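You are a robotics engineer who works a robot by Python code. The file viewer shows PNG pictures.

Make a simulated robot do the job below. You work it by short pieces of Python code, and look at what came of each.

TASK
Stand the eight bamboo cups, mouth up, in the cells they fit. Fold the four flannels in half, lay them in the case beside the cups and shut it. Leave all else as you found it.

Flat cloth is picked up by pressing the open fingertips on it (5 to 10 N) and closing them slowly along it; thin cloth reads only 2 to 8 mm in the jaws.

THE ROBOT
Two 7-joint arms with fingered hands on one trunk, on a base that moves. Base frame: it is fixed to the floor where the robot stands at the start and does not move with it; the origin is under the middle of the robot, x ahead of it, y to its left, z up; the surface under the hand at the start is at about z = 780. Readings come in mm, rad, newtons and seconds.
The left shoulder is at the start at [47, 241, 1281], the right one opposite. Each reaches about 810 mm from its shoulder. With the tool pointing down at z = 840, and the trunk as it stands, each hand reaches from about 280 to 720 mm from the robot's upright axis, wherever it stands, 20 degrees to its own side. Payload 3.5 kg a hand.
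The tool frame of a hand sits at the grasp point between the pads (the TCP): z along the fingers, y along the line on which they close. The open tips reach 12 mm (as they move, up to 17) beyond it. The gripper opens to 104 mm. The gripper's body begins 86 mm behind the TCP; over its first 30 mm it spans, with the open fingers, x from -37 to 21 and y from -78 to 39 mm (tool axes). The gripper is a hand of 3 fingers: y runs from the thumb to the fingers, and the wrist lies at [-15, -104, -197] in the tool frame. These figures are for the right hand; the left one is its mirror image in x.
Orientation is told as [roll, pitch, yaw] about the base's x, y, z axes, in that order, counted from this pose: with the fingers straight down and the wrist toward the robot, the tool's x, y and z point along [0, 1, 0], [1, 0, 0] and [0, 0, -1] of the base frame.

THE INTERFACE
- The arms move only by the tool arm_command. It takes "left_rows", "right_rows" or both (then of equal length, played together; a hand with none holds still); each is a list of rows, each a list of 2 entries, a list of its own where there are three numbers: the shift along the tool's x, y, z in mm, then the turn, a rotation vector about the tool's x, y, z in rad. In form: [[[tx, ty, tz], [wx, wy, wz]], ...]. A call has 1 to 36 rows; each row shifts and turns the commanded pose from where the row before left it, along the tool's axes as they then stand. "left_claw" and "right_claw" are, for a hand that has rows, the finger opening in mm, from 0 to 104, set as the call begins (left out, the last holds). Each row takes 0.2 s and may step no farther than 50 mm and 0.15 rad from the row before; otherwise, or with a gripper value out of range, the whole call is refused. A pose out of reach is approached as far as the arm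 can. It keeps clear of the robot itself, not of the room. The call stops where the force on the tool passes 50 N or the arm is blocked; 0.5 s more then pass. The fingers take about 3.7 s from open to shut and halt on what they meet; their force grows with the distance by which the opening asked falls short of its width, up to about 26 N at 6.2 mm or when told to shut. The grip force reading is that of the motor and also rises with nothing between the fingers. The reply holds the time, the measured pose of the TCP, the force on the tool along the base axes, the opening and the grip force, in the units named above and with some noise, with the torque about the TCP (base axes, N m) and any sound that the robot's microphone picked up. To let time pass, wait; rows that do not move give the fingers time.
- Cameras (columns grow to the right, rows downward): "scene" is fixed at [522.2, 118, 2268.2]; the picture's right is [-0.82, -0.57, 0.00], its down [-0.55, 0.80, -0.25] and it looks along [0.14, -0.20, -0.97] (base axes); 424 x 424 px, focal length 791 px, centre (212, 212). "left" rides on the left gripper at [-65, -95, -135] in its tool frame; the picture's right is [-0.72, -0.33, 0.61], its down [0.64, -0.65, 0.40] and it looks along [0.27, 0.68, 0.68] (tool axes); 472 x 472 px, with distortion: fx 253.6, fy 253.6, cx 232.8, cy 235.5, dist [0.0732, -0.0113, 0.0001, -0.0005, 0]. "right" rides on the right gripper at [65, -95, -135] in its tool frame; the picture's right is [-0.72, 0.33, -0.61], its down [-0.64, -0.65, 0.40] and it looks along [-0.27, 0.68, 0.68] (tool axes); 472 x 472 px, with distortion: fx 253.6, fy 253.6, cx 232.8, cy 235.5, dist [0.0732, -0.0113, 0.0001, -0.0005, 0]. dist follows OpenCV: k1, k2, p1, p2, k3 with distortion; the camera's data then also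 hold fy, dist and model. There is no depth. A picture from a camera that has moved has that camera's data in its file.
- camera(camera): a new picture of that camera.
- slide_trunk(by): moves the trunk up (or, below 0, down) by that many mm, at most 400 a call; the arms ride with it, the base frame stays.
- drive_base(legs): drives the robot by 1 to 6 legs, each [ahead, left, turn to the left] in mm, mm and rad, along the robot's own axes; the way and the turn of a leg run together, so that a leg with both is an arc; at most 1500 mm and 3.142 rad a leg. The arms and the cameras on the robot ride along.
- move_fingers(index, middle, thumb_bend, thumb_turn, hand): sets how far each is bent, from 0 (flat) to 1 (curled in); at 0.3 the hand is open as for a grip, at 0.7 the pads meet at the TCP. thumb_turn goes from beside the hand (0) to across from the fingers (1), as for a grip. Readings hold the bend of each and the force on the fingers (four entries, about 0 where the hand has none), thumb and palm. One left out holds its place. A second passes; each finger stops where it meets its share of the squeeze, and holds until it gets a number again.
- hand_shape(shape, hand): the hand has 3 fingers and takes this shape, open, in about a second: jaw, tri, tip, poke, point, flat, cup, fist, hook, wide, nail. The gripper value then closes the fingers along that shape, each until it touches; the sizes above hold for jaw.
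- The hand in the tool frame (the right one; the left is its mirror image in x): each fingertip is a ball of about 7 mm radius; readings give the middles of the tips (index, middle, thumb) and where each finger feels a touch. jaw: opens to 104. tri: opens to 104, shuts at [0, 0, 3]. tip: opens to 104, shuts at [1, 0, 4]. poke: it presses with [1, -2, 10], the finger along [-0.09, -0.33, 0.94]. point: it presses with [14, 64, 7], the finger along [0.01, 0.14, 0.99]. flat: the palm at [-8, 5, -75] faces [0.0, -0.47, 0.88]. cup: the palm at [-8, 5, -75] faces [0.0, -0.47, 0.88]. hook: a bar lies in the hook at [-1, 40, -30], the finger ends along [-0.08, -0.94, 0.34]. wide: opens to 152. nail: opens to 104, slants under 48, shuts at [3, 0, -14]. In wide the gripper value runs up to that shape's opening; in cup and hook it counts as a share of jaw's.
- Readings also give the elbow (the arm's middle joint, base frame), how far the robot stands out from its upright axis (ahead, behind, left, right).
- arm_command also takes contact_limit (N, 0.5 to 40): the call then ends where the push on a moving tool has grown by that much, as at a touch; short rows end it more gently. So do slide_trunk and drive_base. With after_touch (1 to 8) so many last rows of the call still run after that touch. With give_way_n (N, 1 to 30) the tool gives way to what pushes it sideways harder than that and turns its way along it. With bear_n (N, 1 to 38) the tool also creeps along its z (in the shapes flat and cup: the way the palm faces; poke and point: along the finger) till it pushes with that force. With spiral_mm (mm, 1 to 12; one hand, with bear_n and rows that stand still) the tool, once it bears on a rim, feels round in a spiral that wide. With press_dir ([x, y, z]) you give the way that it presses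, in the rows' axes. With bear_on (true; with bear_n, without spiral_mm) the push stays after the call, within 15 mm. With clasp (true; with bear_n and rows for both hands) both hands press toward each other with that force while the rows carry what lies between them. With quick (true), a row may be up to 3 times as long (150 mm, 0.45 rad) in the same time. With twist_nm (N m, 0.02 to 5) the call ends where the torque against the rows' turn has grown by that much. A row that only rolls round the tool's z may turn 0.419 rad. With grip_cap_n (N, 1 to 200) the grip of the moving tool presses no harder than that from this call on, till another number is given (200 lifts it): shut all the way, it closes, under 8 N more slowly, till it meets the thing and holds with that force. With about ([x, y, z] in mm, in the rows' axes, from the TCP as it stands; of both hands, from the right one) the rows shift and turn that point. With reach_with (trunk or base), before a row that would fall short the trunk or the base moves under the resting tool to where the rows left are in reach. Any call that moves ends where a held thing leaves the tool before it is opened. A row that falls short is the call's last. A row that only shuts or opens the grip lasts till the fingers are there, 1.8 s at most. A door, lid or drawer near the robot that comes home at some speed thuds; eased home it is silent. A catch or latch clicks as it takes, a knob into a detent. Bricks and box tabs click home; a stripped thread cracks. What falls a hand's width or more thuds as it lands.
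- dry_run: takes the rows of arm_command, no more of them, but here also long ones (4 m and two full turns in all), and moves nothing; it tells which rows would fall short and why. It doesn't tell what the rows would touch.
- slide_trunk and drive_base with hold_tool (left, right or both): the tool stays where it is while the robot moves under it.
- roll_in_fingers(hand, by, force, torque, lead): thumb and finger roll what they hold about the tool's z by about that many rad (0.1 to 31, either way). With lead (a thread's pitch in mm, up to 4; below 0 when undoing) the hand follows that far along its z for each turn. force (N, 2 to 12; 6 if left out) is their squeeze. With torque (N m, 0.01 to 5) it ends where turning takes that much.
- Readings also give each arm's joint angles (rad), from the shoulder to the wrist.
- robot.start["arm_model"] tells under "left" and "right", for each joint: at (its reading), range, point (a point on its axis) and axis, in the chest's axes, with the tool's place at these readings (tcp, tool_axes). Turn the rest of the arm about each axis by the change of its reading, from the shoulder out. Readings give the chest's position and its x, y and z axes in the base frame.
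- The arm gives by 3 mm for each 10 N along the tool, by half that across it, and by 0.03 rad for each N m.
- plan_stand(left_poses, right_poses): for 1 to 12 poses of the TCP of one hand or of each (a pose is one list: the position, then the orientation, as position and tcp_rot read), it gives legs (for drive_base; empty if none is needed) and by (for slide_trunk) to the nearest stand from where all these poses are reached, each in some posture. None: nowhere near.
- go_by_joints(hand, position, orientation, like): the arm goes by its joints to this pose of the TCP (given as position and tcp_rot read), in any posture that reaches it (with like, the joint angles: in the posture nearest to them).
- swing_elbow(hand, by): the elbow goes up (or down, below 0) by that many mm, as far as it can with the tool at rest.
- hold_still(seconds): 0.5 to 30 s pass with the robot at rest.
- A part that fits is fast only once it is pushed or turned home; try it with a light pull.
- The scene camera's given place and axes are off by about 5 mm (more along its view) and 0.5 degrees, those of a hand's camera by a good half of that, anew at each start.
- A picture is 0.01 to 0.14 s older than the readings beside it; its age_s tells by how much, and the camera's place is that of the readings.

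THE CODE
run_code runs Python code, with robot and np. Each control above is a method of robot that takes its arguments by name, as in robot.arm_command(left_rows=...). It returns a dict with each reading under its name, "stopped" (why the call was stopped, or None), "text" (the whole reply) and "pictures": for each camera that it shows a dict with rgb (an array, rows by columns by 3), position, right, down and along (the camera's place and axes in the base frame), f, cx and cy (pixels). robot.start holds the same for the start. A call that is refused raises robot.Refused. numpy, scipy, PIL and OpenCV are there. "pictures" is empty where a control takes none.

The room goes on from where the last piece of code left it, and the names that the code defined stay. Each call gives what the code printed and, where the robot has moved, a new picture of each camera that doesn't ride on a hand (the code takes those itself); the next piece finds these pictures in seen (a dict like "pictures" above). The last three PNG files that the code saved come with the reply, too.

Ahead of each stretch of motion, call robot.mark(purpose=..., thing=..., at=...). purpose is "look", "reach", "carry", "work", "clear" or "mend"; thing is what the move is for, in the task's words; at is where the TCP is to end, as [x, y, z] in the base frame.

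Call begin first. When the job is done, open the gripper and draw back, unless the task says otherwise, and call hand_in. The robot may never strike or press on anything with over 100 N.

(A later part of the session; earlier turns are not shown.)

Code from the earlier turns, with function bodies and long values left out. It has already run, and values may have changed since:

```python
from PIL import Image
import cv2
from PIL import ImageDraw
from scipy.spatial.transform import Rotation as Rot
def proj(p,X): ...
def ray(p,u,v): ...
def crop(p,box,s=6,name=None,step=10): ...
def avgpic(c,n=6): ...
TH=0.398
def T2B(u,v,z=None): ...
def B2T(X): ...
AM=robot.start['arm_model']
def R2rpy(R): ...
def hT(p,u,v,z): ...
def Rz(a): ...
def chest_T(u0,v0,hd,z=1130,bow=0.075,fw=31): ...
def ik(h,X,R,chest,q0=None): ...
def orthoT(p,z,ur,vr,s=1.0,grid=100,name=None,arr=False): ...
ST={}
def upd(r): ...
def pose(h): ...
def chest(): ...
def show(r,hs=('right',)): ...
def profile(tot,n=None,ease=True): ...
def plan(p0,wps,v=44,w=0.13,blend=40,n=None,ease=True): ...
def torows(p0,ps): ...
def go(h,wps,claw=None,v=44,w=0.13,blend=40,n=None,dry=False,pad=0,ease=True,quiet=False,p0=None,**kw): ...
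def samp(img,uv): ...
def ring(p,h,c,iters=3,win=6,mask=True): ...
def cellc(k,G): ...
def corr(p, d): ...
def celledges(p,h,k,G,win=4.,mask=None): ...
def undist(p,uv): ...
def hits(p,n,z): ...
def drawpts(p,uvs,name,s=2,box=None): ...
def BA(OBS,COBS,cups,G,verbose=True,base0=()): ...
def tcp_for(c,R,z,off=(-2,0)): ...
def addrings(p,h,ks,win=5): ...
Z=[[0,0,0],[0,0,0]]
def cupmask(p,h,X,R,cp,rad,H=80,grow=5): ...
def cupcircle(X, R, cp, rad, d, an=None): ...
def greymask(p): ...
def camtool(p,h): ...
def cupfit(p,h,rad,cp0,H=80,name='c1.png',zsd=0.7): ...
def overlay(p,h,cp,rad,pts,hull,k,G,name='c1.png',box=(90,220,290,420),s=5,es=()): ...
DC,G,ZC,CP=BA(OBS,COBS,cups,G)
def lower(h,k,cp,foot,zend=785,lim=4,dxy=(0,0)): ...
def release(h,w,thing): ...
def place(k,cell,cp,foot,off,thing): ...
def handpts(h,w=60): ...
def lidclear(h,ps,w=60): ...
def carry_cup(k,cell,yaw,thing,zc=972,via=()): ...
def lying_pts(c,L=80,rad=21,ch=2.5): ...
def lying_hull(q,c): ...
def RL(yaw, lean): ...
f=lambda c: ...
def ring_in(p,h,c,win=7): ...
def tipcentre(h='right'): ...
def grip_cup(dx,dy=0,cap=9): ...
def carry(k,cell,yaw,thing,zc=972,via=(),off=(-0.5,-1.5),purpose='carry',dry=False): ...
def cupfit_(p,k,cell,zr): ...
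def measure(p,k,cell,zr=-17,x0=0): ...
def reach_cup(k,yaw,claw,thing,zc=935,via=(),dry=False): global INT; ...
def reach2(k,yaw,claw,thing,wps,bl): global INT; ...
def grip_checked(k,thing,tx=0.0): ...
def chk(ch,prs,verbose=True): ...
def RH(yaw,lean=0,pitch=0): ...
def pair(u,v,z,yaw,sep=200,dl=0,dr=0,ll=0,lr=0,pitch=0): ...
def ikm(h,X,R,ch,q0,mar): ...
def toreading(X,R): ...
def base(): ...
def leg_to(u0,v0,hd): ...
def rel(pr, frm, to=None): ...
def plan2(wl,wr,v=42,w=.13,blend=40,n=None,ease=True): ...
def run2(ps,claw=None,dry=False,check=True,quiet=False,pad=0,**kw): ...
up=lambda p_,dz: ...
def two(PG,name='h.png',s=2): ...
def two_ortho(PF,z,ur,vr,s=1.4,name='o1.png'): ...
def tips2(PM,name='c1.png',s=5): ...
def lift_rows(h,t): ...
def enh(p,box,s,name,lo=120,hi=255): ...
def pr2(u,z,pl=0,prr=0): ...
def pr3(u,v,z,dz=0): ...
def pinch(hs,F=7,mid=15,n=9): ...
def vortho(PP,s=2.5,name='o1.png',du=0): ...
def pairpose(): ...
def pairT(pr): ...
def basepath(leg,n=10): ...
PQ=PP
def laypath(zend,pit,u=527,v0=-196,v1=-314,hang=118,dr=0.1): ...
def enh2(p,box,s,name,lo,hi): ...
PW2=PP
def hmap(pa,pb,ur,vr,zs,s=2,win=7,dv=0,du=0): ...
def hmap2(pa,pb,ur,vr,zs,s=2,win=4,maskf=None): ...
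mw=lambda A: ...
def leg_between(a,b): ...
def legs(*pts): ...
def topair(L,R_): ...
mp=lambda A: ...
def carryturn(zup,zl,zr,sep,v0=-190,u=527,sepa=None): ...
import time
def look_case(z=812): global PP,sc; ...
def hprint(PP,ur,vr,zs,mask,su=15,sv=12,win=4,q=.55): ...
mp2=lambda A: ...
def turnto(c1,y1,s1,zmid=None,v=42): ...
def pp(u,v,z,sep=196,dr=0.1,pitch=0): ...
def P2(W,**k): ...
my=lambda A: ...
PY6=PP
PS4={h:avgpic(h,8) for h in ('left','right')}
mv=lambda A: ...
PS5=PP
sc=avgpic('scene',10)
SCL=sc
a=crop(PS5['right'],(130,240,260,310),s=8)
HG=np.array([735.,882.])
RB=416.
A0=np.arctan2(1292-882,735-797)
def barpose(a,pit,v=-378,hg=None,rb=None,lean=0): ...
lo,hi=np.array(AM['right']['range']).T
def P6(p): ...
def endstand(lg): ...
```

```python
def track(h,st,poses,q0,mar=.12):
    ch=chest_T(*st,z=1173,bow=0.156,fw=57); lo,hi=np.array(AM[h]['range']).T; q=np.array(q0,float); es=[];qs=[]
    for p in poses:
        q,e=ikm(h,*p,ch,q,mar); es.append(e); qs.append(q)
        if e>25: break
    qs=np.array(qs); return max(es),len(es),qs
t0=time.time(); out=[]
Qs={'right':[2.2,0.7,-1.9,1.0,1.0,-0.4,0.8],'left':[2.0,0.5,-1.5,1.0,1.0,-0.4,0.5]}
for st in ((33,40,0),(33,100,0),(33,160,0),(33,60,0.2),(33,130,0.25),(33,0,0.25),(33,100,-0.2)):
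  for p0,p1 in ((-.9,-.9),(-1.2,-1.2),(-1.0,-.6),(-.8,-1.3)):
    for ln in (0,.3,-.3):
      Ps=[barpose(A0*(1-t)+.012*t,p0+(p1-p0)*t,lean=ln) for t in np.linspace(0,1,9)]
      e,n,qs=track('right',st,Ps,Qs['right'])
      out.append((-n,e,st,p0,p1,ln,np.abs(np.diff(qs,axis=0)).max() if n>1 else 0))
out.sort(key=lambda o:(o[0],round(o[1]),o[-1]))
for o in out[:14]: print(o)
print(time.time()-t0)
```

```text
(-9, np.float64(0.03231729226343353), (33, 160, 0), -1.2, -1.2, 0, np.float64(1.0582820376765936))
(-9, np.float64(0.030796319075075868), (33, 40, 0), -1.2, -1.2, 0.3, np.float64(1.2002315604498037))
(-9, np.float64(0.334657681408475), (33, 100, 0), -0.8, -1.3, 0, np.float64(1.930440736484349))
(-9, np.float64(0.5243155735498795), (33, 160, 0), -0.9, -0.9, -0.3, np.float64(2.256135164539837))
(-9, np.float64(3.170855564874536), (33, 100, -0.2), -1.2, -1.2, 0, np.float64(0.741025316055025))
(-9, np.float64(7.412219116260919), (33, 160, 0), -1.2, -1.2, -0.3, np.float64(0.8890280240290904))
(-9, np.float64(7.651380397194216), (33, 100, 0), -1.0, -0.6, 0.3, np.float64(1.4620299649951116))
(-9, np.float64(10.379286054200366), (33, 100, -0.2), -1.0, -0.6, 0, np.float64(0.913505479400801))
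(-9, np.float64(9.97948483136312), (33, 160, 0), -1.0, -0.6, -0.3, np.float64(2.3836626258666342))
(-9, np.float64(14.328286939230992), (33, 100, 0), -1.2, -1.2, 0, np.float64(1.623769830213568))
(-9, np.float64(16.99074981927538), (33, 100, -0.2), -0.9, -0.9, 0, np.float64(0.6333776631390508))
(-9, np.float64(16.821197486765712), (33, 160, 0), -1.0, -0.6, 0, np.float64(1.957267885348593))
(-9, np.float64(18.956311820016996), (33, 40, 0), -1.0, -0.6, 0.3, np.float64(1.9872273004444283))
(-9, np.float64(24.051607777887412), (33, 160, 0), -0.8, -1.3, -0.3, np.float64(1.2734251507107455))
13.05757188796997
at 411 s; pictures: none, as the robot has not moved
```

```python
def testarc(st,p0,p1,ln=0,h='right',a0=None,a1=.012,n=26,show_=True):
    a0=A0 if a0 is None else a0
    Ps=[barpose(a0*(1-t)+a1*t,p0+(p1-p0)*t,lean=ln) for t in np.linspace(0,1,n)]
    Ps=[rel({h:p},st)[h] for p in Ps]
    pre=(Ps[0][0]-Ps[0][1][:,2]*110,Ps[0][1])
    app=plan(pose(h),[pre],n=7,ease=False)
    d=robot.dry_run(**{h+'_rows':torows(pose(h),app+Ps)})
    return d['text'].split('\n')[0][:170]
for st in ((30,60,0),(30,110,0),(30,160,0),(30,100,-0.2),(30,120,0.2)):
    for p0,p1 in ((-1.2,-1.2),(-1.0,-1.3),(-1.1,-.8)):
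        print(st,p0,p1,testarc(st,p0,p1))
```

```text
(30, 60, 0) -1.2 -1.2 every row is in reach
(30, 60, 0) -1.0 -1.3 every row is in reach
(30, 60, 0) -1.1 -0.8 right hand would fall short: row 24, 25, 26, 27, 28 (row 24: joint 4 at its end (1 is at the shoulder); short by 29.0 mm and 0.017 rad; another posture of the arm reaches
(30, 110, 0) -1.2 -1.2 every row is in reach
(30, 110, 0) -1.0 -1.3 every row is in reach
(30, 110, 0) -1.1 -0.8 every row is in reach
(30, 160, 0) -1.2 -1.2 every row is in reach
(30, 160, 0) -1.0 -1.3 every row is in reach
(30, 160, 0) -1.1 -0.8 every row is in reach
(30, 100, -0.2) -1.2 -1.2 every row is in reach
(30, 100, -0.2) -1.0 -1.3 right hand would fall short: row 8 (row 8: the arm is stretched; short by 15.0 mm and 0.0 rad; another posture of the arm reaches the last pose; with reach_with the robot
(30, 100, -0.2) -1.1 -0.8 right hand would fall short: row 8 (row 8: the arm is stretched; short by 5.0 mm and 0.0 rad; another posture of the arm reaches the last pose; with reach_with the robot 
(30, 120, 0.2) -1.2 -1.2 every row is in reach
(30, 120, 0.2) -1.0 -1.3 every row is in reach
(30, 120, 0.2) -1.1 -0.8 every row is in reach
at 411 s; pictures: scene
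```

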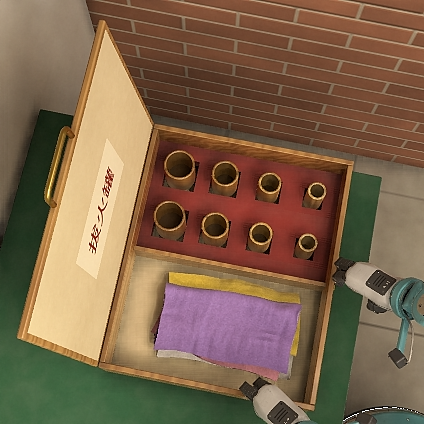

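```python
for st in ((30,50,0),(30,80,0),(30,110,0),(30,70,0.15)):
    for p0,p1 in ((-.7,-1.4),(-.85,-1.4)):
        print(st,p0,p1,testarc(st,p0,p1))
def elbow(h,q,ch):
    m=AM[h]; P_=np.array(m['point'],float); Ax=np.array(m['axis'],float); d=np.array(q)-np.array(m['at']); x=P_[3].copy()
    for j in (2,1,0): x=P_[j]+Rot.from_rotvec(Ax[j]*d[j]).apply(x-P_[j])
    return B2T(ch[0]+ch[1]@x)
st=(30,80,0); ch=chest_T(*st,z=1173,bow=0.156,fw=57)
Ps=[barpose(A0*(1-t)+.012*t,-.85-.55*t) for t in np.linspace(0,1,15)]
e,n,qs=track('right',st,Ps,Qs['right'],mar=.06); print(e,n)
for q in qs: print(np.round(q,2).tolist(),elbow('right',q,ch))
```

```text
(30, 50, 0) -0.7 -1.4 right hand would fall short: row 22, 23, 24, 25, 26, 30, 31, 32, 33 (row 22: joint 4 at its end (1 is at the shoulder); short by 9.0 mm and 0.0 rad; another posture of th
(30, 50, 0) -0.85 -1.4 right hand would fall short: row 22, 23, 24, 25 (row 22: joint 4 at its end (1 is at the shoulder); short by 8.0 mm and 0.0 rad; another posture of the arm reaches the la
(30, 80, 0) -0.7 -1.4 right hand would fall short: row 32 (row 32: joint 6 at its end (1 is at the shoulder); short by 5.0 mm and 0.0 rad; another posture of the arm reaches the last pose; wit
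(30, 80, 0) -0.85 -1.4 every row is in reach
(30, 110, 0) -0.7 -1.4 right hand would fall short: row 8 (row 8: the arm is stretched; short by 25.0 mm and 0.0 rad; another posture of the arm reaches the last pose; with reach_with the robot
(30, 110, 0) -0.85 -1.4 every row is in reach
(30, 70, 0.15) -0.7 -1.4 every row is in reach
(30, 70, 0.15) -0.85 -1.4 every row is in reach
38.91856791362914 14
[2.17, 0.81, -1.79, 0.81, 1.76, -0.36, -0.04] [ 314.7 -360.5 1262.4]
[2.23, 1.04, -1.77, 1.21, 1.28, -0.39, 0.41] [ 263.4 -407.2 1250.1]
[2.24, 1.24, -1.71, 1.5, 1.04, -0.45, 0.63] [ 218.5 -436.  1228.5]
[2.25, 1.41, -1.68, 1.74, 0.9, -0.48, 0.75] [ 173.8 -453.9 1204.8]
[2.26, 1.59, -1.67, 1.94, 0.8, -0.49, 0.83] [ 127.9 -462.6 1178.9]
[2.27, 1.77, -1.69, 2.12, 0.73, -0.46, 0.87] [  80.6 -461.7 1150. ]
[2.29, 1.97, -1.74, 2.27, 0.66, -0.4, 0.88] [  32.5 -449.6 1117.8]
[2.24, 2.17, -1.77, 2.38, 0.54, -0.27, 0.93] [ -18.1 -425.8 1093.7]
[2.22, 2.37, -1.87, 2.44, 0.38, -0.11, 0.98] [ -62.5 -390.7 1069. ]
[2.08, 2.51, -1.98, 2.44, 1.15, 0.18, 0.1] [-102.  -360.9 1080.1]
[1.86, 2.51, -2.14, 2.39, 1.08, 0.56, 0.05] [-117.2 -359.2 1123.6]
[1.87, 2.51, -2.34, 2.29, 0.93, 0.77, 0.07] [-118.2 -356.3 1116.5]
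[1.95, 2.51, -2.51, 2.14, 0.79, 0.91, 0.11] [-114.8 -353.5 1095.8]
[1.98, 2.51, -2.51, 2.02, 0.62, 0.92, 0.28] [-112.4 -353.5 1088.9]
at 411 s; pictures: scene
```

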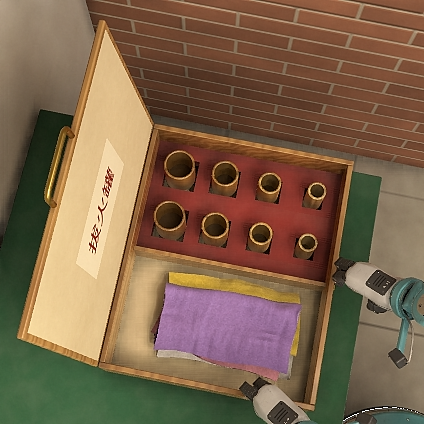

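```python
ims=[]
for Pk,h in ((PS4,'right'),(PW2,'right'),(PQ,'right'),(PY6,'right')):
    ims.append(np.array(orthoT(corr(Pk[h],DC[h]),0,(-1300,400),(-1100,500),0.42,grid=200)))
Image.fromarray(np.vstack([np.hstack(ims[:2]),np.hstack(ims[2:])])).save('c1.png')
I=orthoT(sc,0,(-600,900),(-1100,400),0.5,grid=200); I.save('c2.png')
```

```text
at 411 s; pictures: c1.png, c2.png
```

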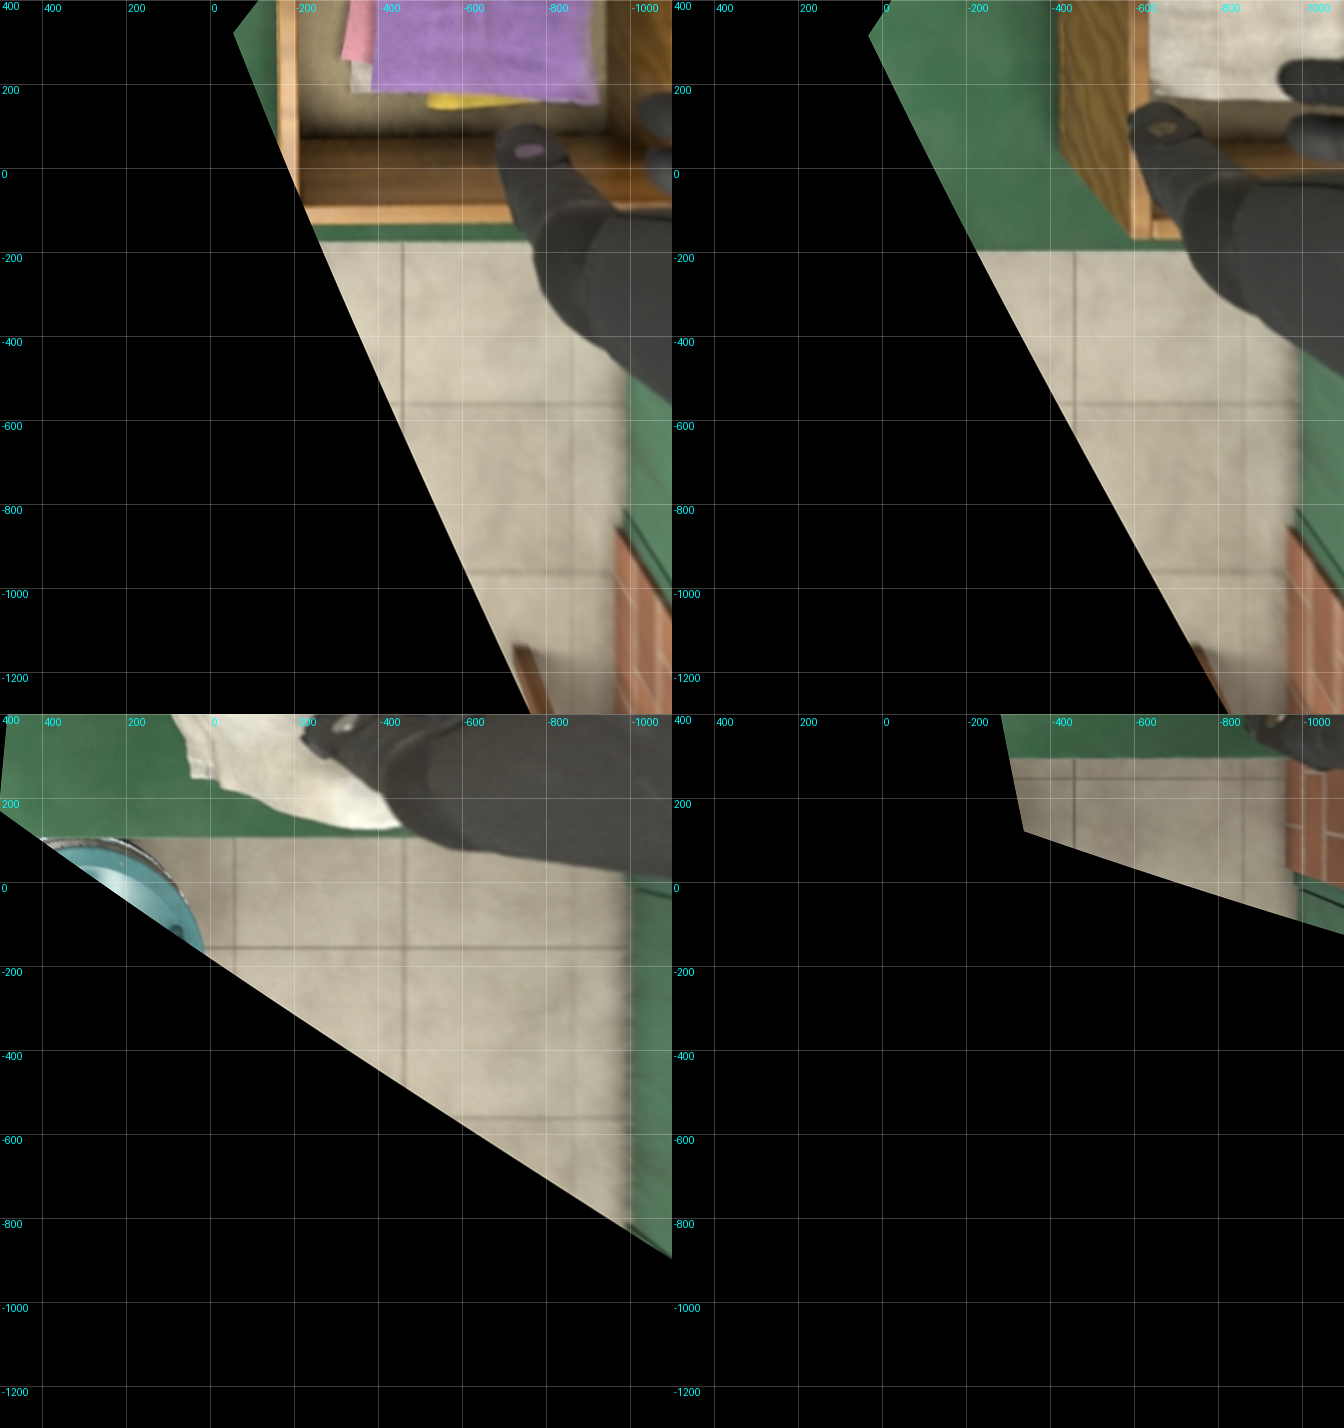

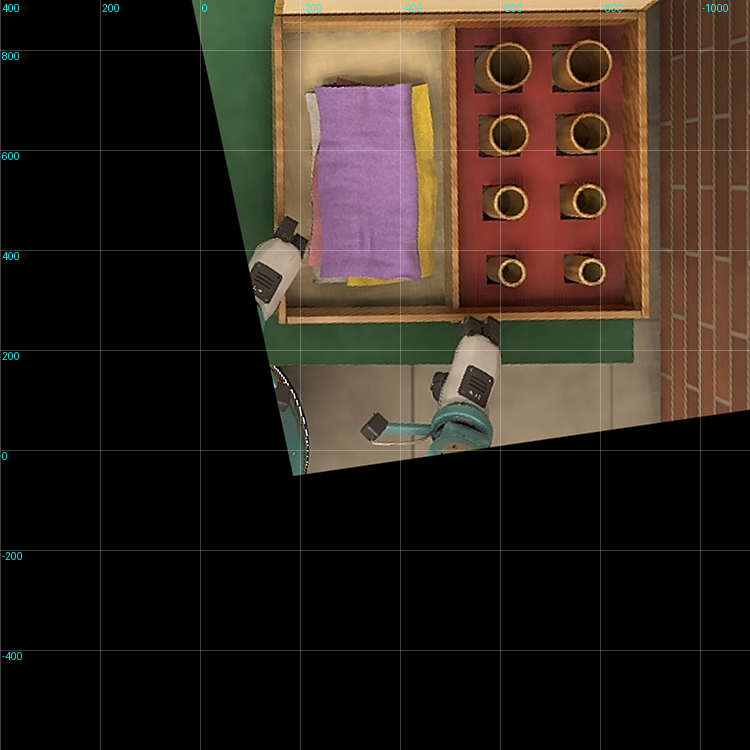

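```python
A1=np.radians(62)
for stA,stB in (((28,-20,0),(-190,0,0)),((28,20,0),(-190,40,0)),((28,-40,0),(-220,-40,0))):
    print(stA,stB)
    e,n,qs=track('right',stA,[barpose(A0+(A1-A0)*t,-.8-.2*t) for t in np.linspace(0,1,4)],Qs['right'],mar=.1); print(' A',round(e),n,[np.round(q,1).tolist() for q in qs[[0,-1]]])
    q=qs[-1]
    for t in np.linspace(0,1,4)[1:]:
        e,n,qq=track('right',tuple(np.array(stA)*(1-t)+np.array(stB)*t),[barpose(A1,-1.0)],q,mar=.1); q=qq[-1]
    e,n,qs=track('right',stB,[barpose(A1*(1-t)+.012*t,-1.0-.35*t) for t in np.linspace(0,1,8)],q,mar=.1); print(' B',round(e),n)
    for q in qs: print('   ',np.round(q,1).tolist(),elbow('right',q,chest_T(*stB,z=1173,bow=.156,fw=57)))
    print(' dry',testarc(stA,-.8,-1.0,a1=A1,n=10),'|',testarc(stB,-1.0,-1.35,a0=A1,n=18))
```

```text
(28, -20, 0) (-190, 0, 0)
 A 0 4 [[2.2, 0.7, -1.9, 1.1, 1.2, -0.5, 0.7], [2.3, 1.6, -1.7, 2.4, 0.5, -0.8, 1.2]]
 B 0 8
    [2.1, 1.0, -1.8, 1.5, 0.3, -0.4, 1.4] [  56.3 -485.2 1226.4]
    [2.0, 1.2, -1.7, 1.8, -0.0, -0.6, 1.6] [  12.5 -514.9 1196.1]
    [1.8, 1.4, -1.7, 2.0, -0.3, -0.6, 1.8] [ -28.3 -531.3 1175.4]
    [1.7, 1.5, -1.8, 2.1, -0.7, -0.8, 2.1] [ -58.6 -538.5 1163.2]
    [1.6, 1.5, -1.9, 2.2, -1.0, -1.0, 2.3] [ -69.2 -539.9 1154.1]
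    [1.4, 1.4, -2.0, 2.1, -1.2, -1.2, 2.4] [ -55.7 -536.4 1139.4]
    [1.3, 1.3, -2.1, 1.9, -1.3, -1.4, 2.5] [ -26.  -524.6 1110.8]
    [1.1, 1.1, -2.1, 1.7, -1.4, -1.6, 2.6] [   4.1 -500.2 1066.9]
 dry every row is in reach | every row is in reach
(28, 20, 0) (-190, 40, 0)
 A 0 4 [[2.2, 0.8, -1.8, 1.0, 1.4, -0.4, 0.4], [2.3, 1.7, -1.7, 2.3, 0.6, -0.7, 1.1]]
 B 0 8
    [2.0, 1.1, -1.7, 1.4, 0.4, -0.3, 1.3] [  48.2 -452.2 1218.9]
    [1.9, 1.3, -1.6, 1.7, 0.0, -0.4, 1.5] [  -0.1 -481.1 1186.1]
    [1.7, 1.4, -1.6, 1.9, -0.4, -0.5, 1.9] [ -45.3 -495.8 1169.7]
    [1.6, 1.5, -1.7, 2.0, -0.8, -0.6, 2.2] [ -78.  -501.4 1163.2]
    [1.5, 1.6, -1.8, 2.1, -1.1, -0.9, 2.5] [ -89.1 -502.3 1157.7]
    [1.3, 1.5, -1.9, 2.0, -1.3, -1.1, 2.6] [ -75.4 -500.1 1144.8]
    [1.2, 1.4, -2.0, 1.8, -1.4, -1.4, 2.7] [ -44.5 -490.8 1116.7]
    [1.0, 1.2, -2.0, 1.6, -1.4, -1.6, 2.8] [ -11.7 -468.6 1071.8]
 dry every row is in reach | every row is in reach
(28, -40, 0) (-220, -40, 0)
 A 1 4 [[2.3, 0.7, -1.9, 1.1, 1.1, -0.5, 0.8], [2.2, 1.6, -1.6, 2.4, 0.5, -0.9, 1.3]]
 B 0 8
    [2.0, 0.9, -1.6, 1.4, 0.3, -0.5, 1.4] [  62.2 -497.6 1219.5]
    [1.8, 1.1, -1.5, 1.7, 0.0, -0.6, 1.6] [  23.  -533.1 1189.4]
    [1.7, 1.2, -1.5, 1.9, -0.3, -0.7, 1.8] [ -13.7 -554.4 1166.9]
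    [1.5, 1.3, -1.6, 2.1, -0.6, -0.9, 2.0] [ -42.  -565.5 1151.2]
    [1.4, 1.3, -1.7, 2.1, -0.9, -1.0, 2.2] [ -55.2 -568.5 1136.8]
    [1.2, 1.3, -1.8, 2.1, -1.1, -1.2, 2.3] [ -51.1 -564.1 1116.1]
    [1.1, 1.2, -1.8, 1.9, -1.3, -1.4, 2.4] [ -35.6 -550.7 1084.8]
    [1.0, 1.0, -1.8, 1.6, -1.4, -1.5, 2.5] [ -17.1 -525.2 1043.4]
 dry every row is in reach | every row is in reach
at 411 s; pictures: scene
```

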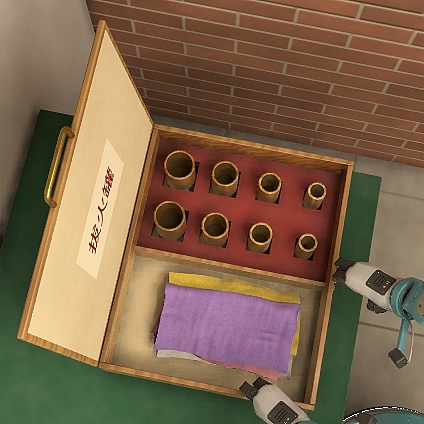

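```python
robot.mark(purpose='reach',thing='lid of the case',at=T2B(797,-378,1292).tolist())
r=upd(robot.drive_base(legs=legs((27,-5,0.0)))); print(r['stopped'],base())
wp=[(T2B(520,-260,1130),RH(0,0,-.45)),(T2B(640,-362,1330),RH(0,0,-.8))]
go('right',wp,dry=True,v=46)
r=go('right',wp,claw=32,v=46,blend=60)
PH1=avgpic('right',6); Image.fromarray(PH1['rgb']).resize((1180,1180),Image.LANCZOS).save('h.png')
```

```text
None (np.float64(30.98936549801706), np.float64(-5.761009115624607), -0.0030000000000000027)
12 rows: every row is in reach
right fingertips at the last pose, as now bent (base frame): [[751.0, -70.0, 1350.0], [758.0, -86.0, 1350.0], [711.0, -93.0, 1304.0]]
t=416.9 stopped=None
 right T=[ 640.7 -361.9 1329.5] rpyT=[-0.002, -0.798, 0.005] F=[-0.2 -2.9  0. ] w=31.9 g=0.0 ff=[0.0, 0.0, 0.0, 0.1, 0.1, 0.0] q=[2.55, 1.154, -1.852, 1.765, 1.044, -0.824, 0.857] 
 ["right joints allow a turn about the tool's z of: [2.618, -1.92]"]
at 417 s; pictures: scene, h.png
```

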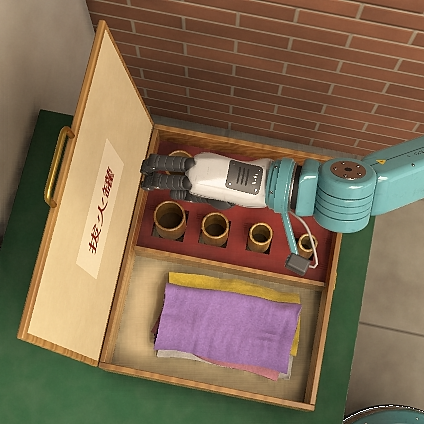

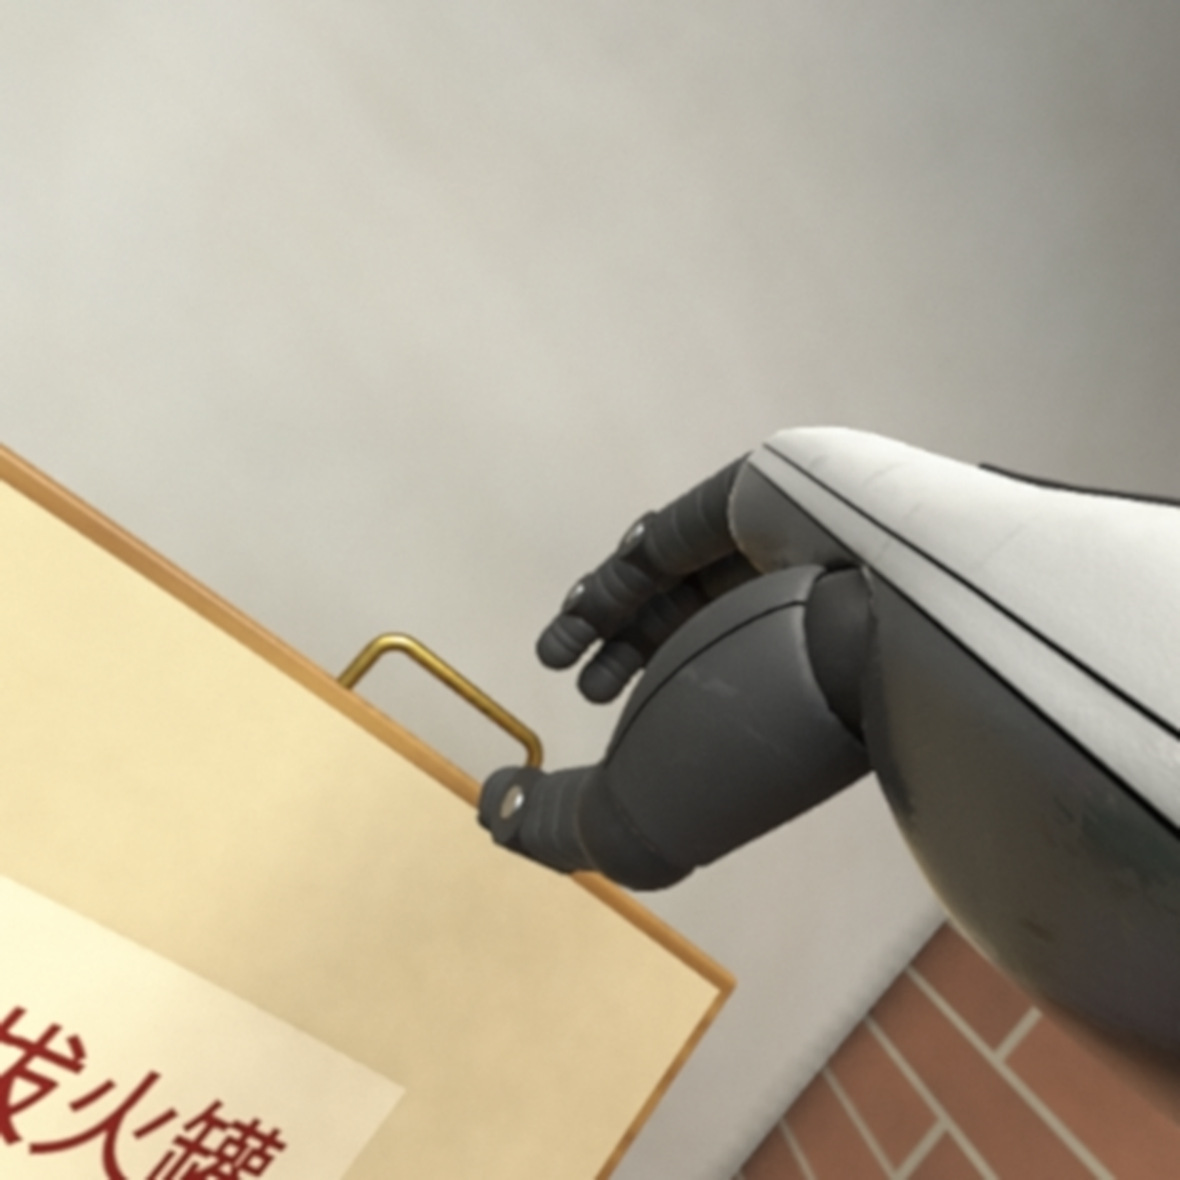

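```python
def planeview(p,u0,vr,zr,s,grid=20):
    vs=vr[1]-(np.arange(int((vr[1]-vr[0])*s))+.5)/s; zs_=zr[1]-(np.arange(int((zr[1]-zr[0])*s))+.5)/s
    V,Z_=np.meshgrid(vs,zs_); U=u0(Z_); c_,s_=np.cos(TH),np.sin(TH)
    X=np.stack([c_*U-s_*V,s_*U+c_*V,Z_],-1); uv=proj(p,X).astype(np.float32)
    I=Image.fromarray(cv2.remap(p['rgb'],uv[...,0],uv[...,1],cv2.INTER_CUBIC)); D=ImageDraw.Draw(I,'RGBA')
    for z in range(int(np.ceil(zr[0]/grid))*grid,int(zr[1]),grid): D.line([(0,(zr[1]-z)*s),(I.width,(zr[1]-z)*s)],fill=(0,0,255,70)); D.text((2,(zr[1]-z)*s),str(z),fill=(0,0,255))
    for v in range(int(np.ceil(vr[0]/grid))*grid,int(vr[1]),grid): D.line([((vr[1]-v)*s,0),((vr[1]-v)*s,I.height)],fill=(0,0,255,70)); D.text(((vr[1]-v)*s+2,2),str(v),fill=(0,0,255))
    return I
pc=corr(PH1,DC['right']); print(B2T(pc['position']))
planeview(pc,lambda z:737+.14*(z-880),(-620,-280),(1220,1340),4).save('c1.png')
# lid angle and hinge from the lid's top right corner and earlier views
print('corner',[np.round(B2T(pc['position']+ray(pc,294,394)*t)).tolist() for t in (430,440,450,460)])
for nm,(x,y) in dict(postA=(71.5,135.3),postB=(53.5,204),barmid=(54.5,165),edge_in=(67,163),edge_out=(61,161)).items():
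    print(nm,[np.round(hT(SCL,x,y,z),1).tolist() for z in (1260,1280,1300,1310)])
a=crop(PS5['right'],(160,0,330,130),s=7); a.save('c2.png')
```

```text
[ 480.1 -301.4 1358.9]
corner [[775.0, -598.0, 1257.0], [781.0, -605.0, 1255.0], [788.0, -611.0, 1252.0], [795.0, -618.0, 1250.0]]
postA [[787.7, -408.2, 1260.0], [782.5, -401.9, 1280.0], [777.4, -395.7, 1300.0], [774.8, -392.6, 1310.0]]
postB [[786.9, -310.4, 1260.0], [781.7, -306.1, 1280.0], [776.6, -301.8, 1300.0], [774.0, -299.7, 1310.0]]
barmid [[799.4, -362.8, 1260.0], [794.0, -357.5, 1280.0], [788.6, -352.1, 1300.0], [785.9, -349.5, 1310.0]]
edge_in [[783.8, -369.0, 1260.0], [778.7, -363.5, 1280.0], [773.6, -358.1, 1300.0], [771.0, -355.3, 1310.0]]
edge_out [[792.3, -370.0, 1260.0], [787.0, -364.6, 1280.0], [781.8, -359.1, 1300.0], [779.2, -356.3, 1310.0]]
at 417 s; pictures: c1.png, c2.png
```

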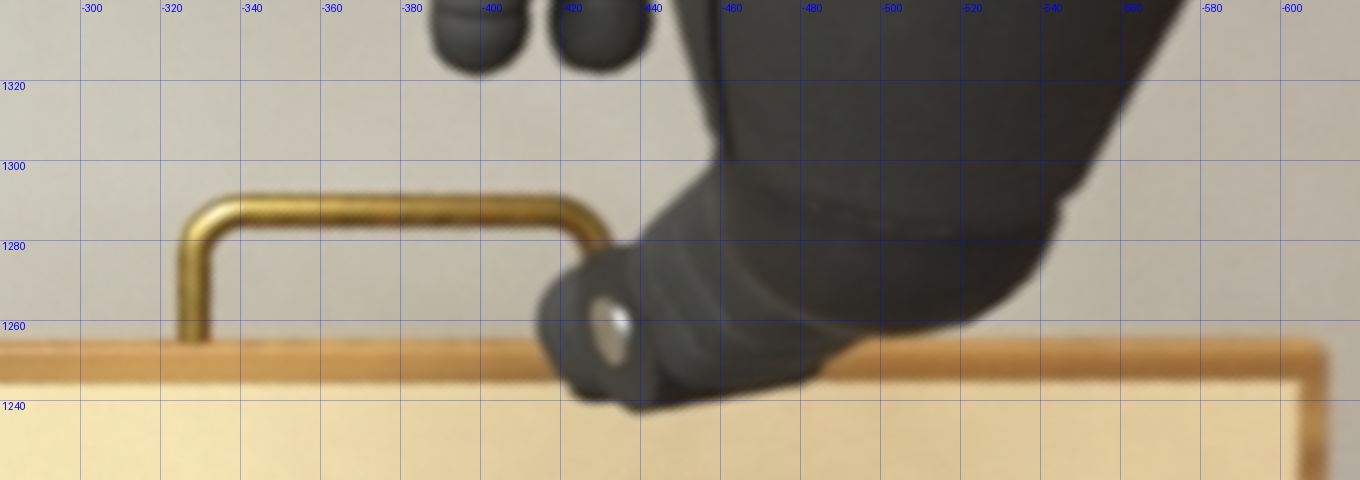

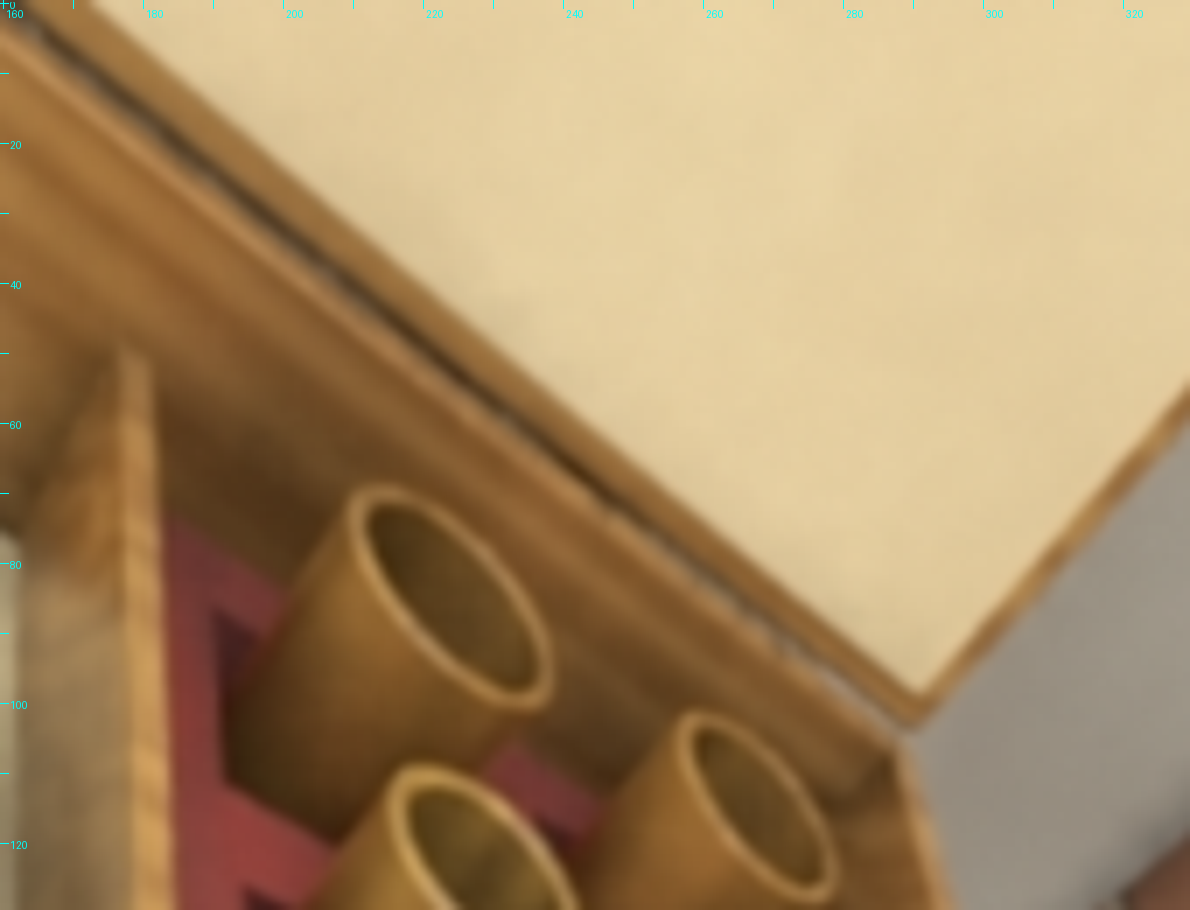

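```python
Rg=RH(0,0,-.8); BAR=T2B(792,-377,1288)
r=go('right',[(BAR-Rg[:,2]*75+[0,0,0],Rg),(BAR-Rg[:,2]*36,Rg)],v=34,blend=30)
PH2=avgpic('right',6); Image.fromarray(PH2['rgb']).resize((1180,1180),Image.LANCZOS).save('h.png')
pc2=corr(PH2,DC['right']); print(B2T(pc2['position']))
a=[planeview(p,lambda z:735+.14*(z-880),(-480,-280),(1230,1320),5) for p in (pc,pc2)]
Image.fromarray(np.vstack([np.array(x) for x in a])).save('c1.png')
```

```text
t=418.5 stopped=None
 right T=[ 765.7 -376.8 1313.9] rpyT=[0.002, -0.803, -0.004] F=[ 0.  -3.3 -0.2] w=31.9 g=0.1 ff=[0.1, 0.0, 0.0, 0.0, 0.1, 0.0] q=[2.327, 0.841, -1.881, 1.187, 1.178, -0.522, 0.677] 
 ["right joints allow a turn about the tool's z of: [1.571, 0.0]"]
[ 605.2 -315.3 1342.7]
at 419 s; pictures: scene, h.png, c1.png
```

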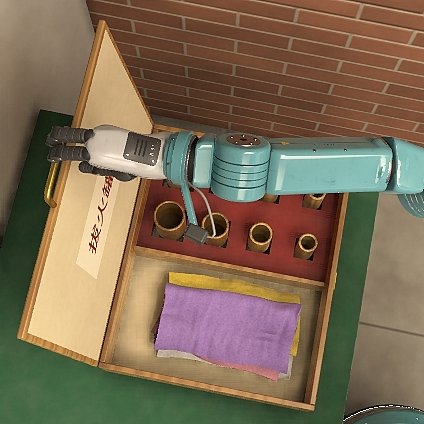

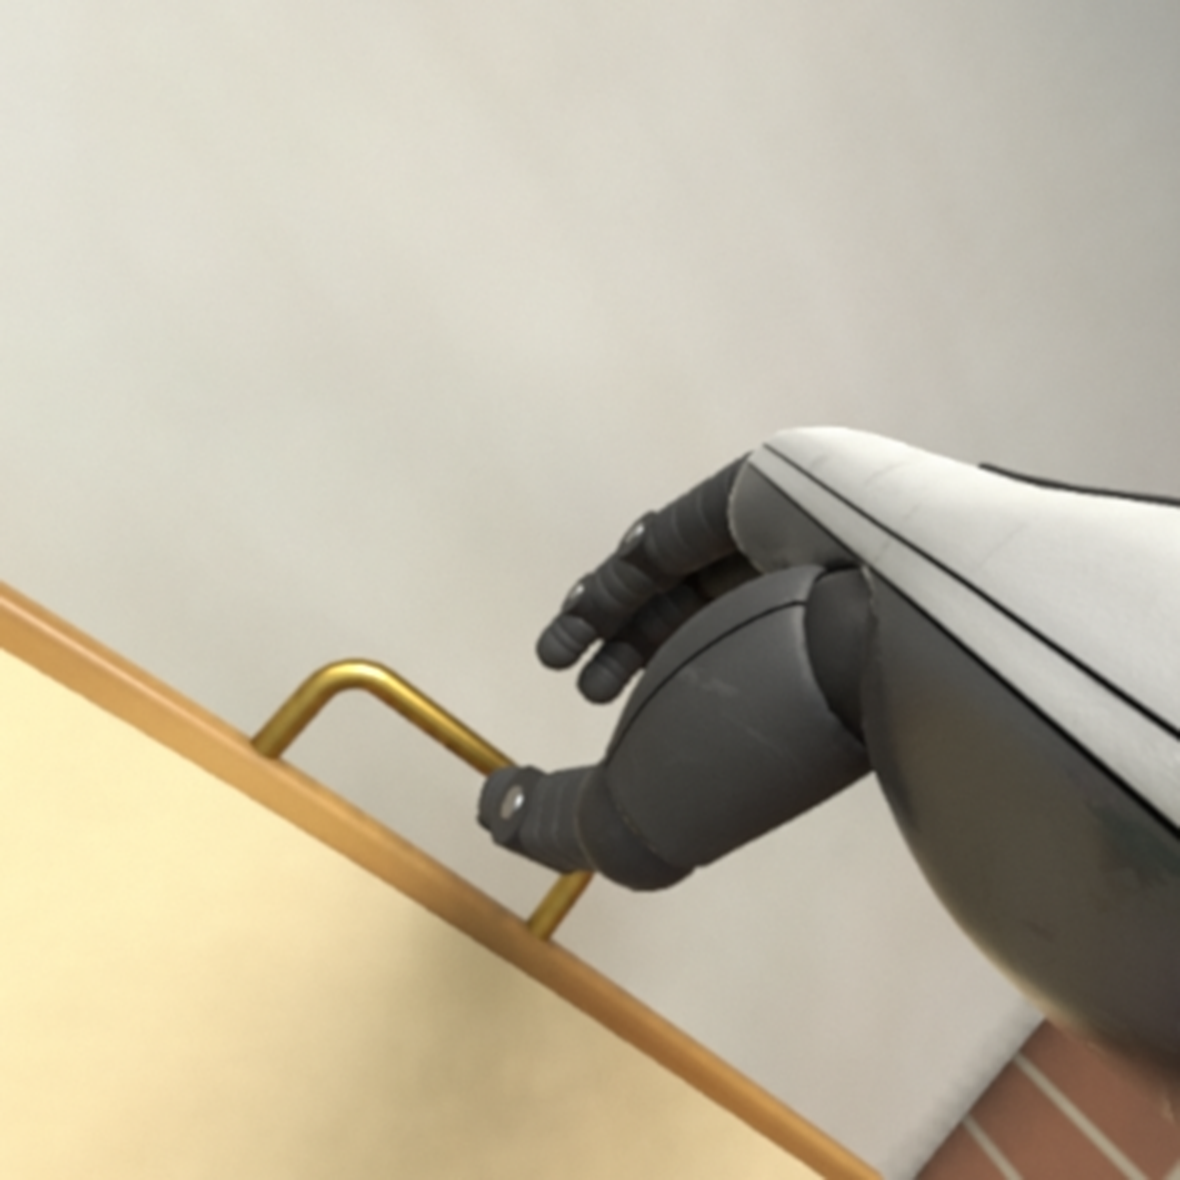

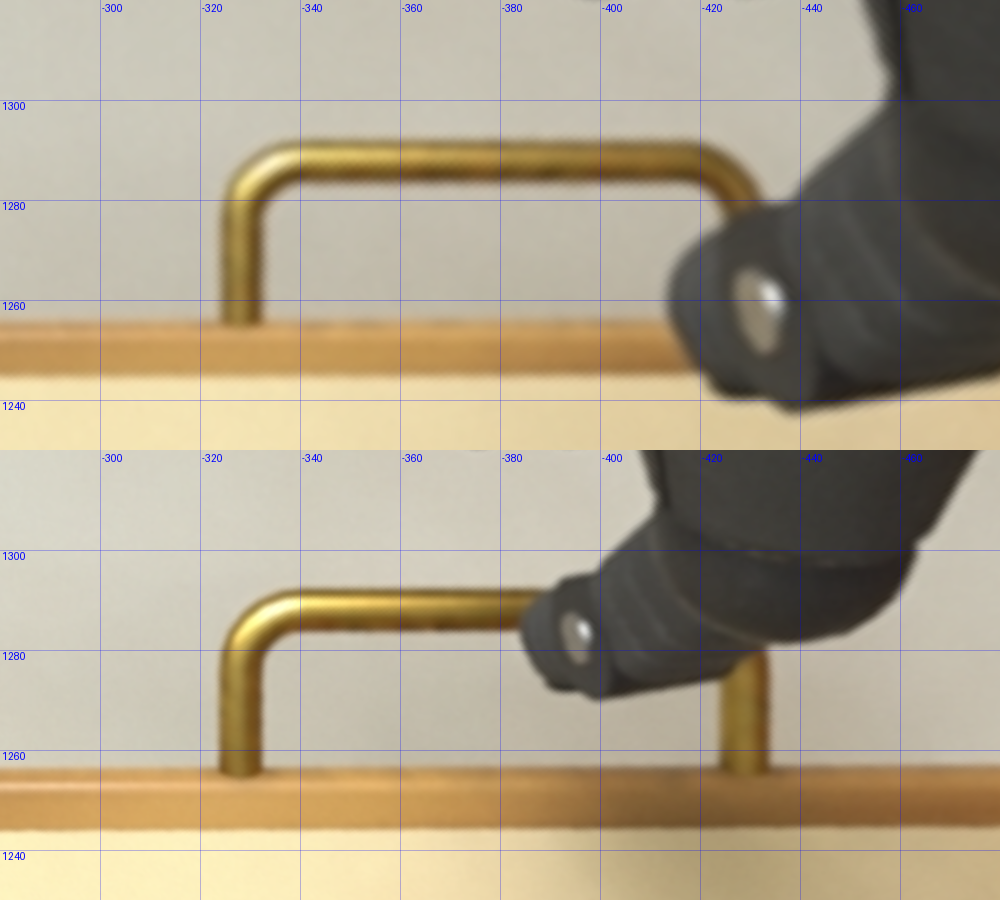

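```python
r=go('right',[(BAR+Rg[:,2]*3,Rg)],v=16,claw=26)
F0=np.array(ST['right_force'])
r=upd(robot.arm_command(right_rows=[Z]*6,right_claw=0,grip_cap_n=20)); show(r,('right',)); print(ST['right_fingertips'])
PH3=avgpic('right',3); crop(PH3,(110,190,330,400),s=5,name='h.png')
```

```text
t=419.8 stopped=None
 right T=[ 794.8 -376.7 1285.7] rpyT=[0.004, -0.803, -0.005] F=[-0.7 -2.9 -0.1] w=25.8 g=0.0 ff=[0.0, 0.0, 0.1, 0.0, 0.0, 0.0] q=[2.232, 0.777, -1.871, 1.068, 1.178, -0.442, 0.663] 
 ["right joints allow a turn about the tool's z of: [1.396, 0.0]"]
t=421.9 stopped=None
 right T=[ 796.5 -378.2 1281.2] rpyT=[0.004, -0.801, -0.005] F=[-2.1 -3.  -6.1] w=1.3 g=19.8 ff=[8.6, 2.7, 0.1, 0.0, 19.1, 0.0] q=[2.227, 0.78, -1.873, 1.072, 1.164, -0.438, 0.674] 
 ['left_mean force: [-0.35, 0.56, 0.25]', 'right_mean force: [-0.77, -2.92, -1.35]', 'right_touch: [[7.8, 2.7, -3.9], [-9.9, 0.7, -3.0], [1.5, -5.0, -5.6]]', "right joints allow a turn about the tool's z of: [1.396, 0.0]"]
[[7.6, 2.8, 2.0], [-9.9, 3.3, 2.1], [1.2, -5.5, 2.2]]
at 422 s; pictures: scene, h.png
```

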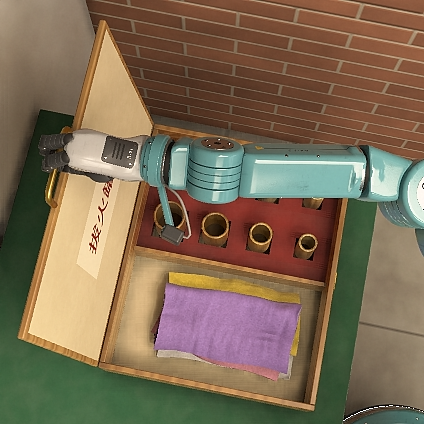

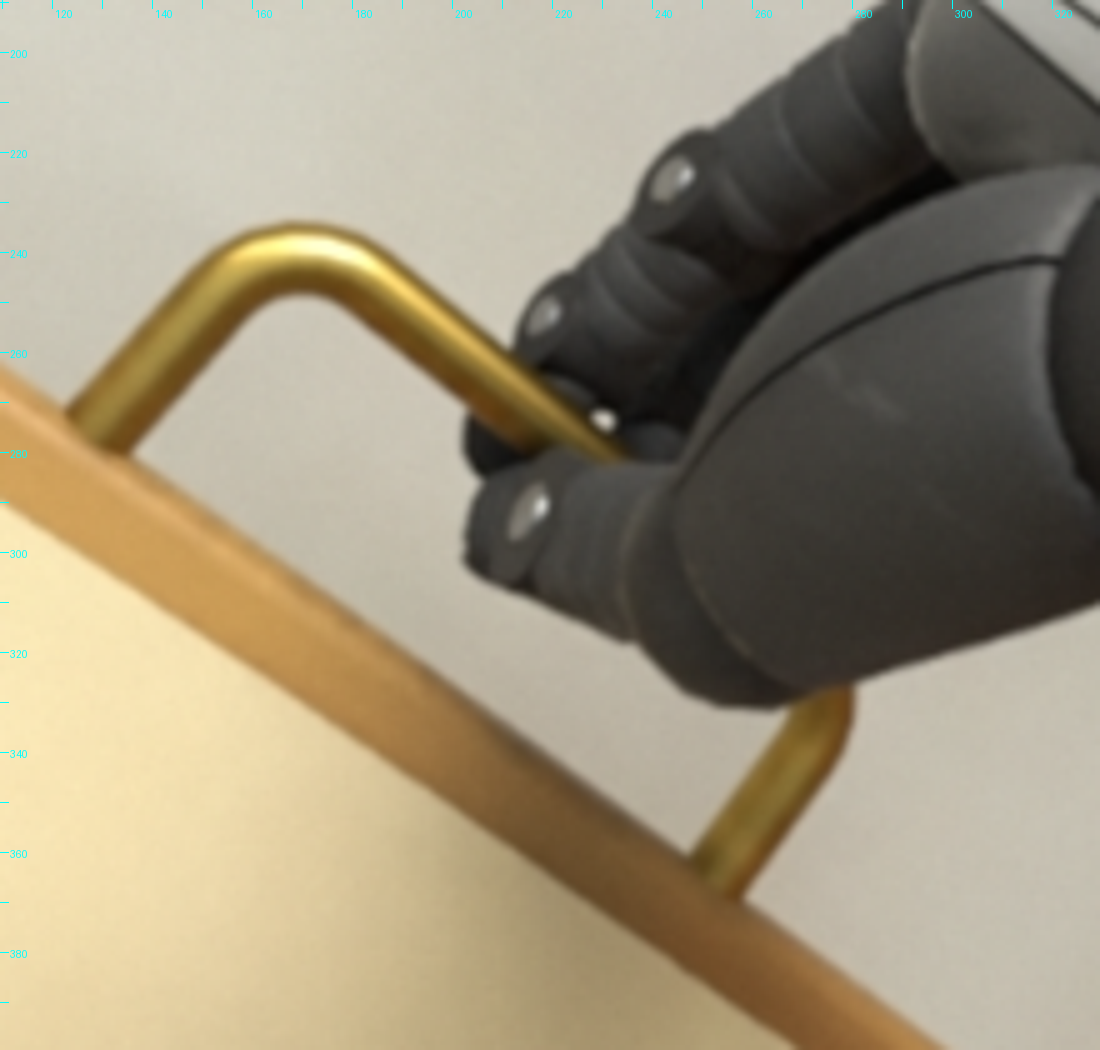

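```python
HG=np.array([735.,881.]); RB=float(np.hypot(792-735,1288-881)); A0=np.arctan2(1288-881,735-792); BT=np.array([0,1.,-8.]); VB=-378
def tcp_for(a,pit):
    X,R=barpose(a,pit,v=VB); return X-R@BT,R
def arcposes(a0,a1,p0,p1,n):
    return [tcp_for(a0+(a1-a0)*s,p0+(p1-p0)*s) for s in profile(0,n,True)]
def FT(): return np.round(Rz(-TH)@(np.array(ST['right_force'])-F0),1)
CMD=(BAR+Rg[:,2]*3,Rg)
A1=np.radians(64); Ps=arcposes(A0,A1,-.8,-1.0,13); rows=torows(CMD,Ps)
print(robot.dry_run(right_rows=rows)['text'][:200])
robot.mark(purpose='work',thing='lid of the case',at=tcp_for(.012,-1.35)[0].tolist())
r=upd(robot.arm_command(right_rows=rows)); show(r,('right',)); CMD=Ps[-1]
print('cmd',B2T(CMD[0]),'F',FT(),ST['right_fingertips'])
PH4=avgpic('right',3); crop(PH4,(60,150,360,450),s=4,name='h.png')
```

```text
every row is in reach
right fingertips at the last pose, as now bent (base frame): [[664.0, -123.0, 1247.0], [671.0, -139.0, 1247.0], [662.0, -131.0, 1239.0]]
t=425.0 stopped=None
 right T=[ 562.9 -379.  1242.5] rpyT=[-0.005, -1.0, 0.003] F=[ 3.7 -2.8 -2.5] w=1.3 g=20.3 ff=[0.0, 3.0, 0.1, 0.0, 20.1, 0.0] q=[2.281, 1.606, -1.754, 2.292, 0.449, -0.74, 1.22] 
 ['right_touch: [-, [-9.2, -0.5, -1.8], [-0.9, -3.1, -3.8]]', "right joints allow a turn about the tool's z of: [1.92, -0.349]"]
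cmd [ 561.  -378.  1245.2] F [ 4.1 -1.6 -2.4] [[1.9, 2.8, 1.8], [-10.7, 1.3, 1.5], [-1.4, -4.8, 2.4]]
at 425 s; pictures: scene, h.png
```

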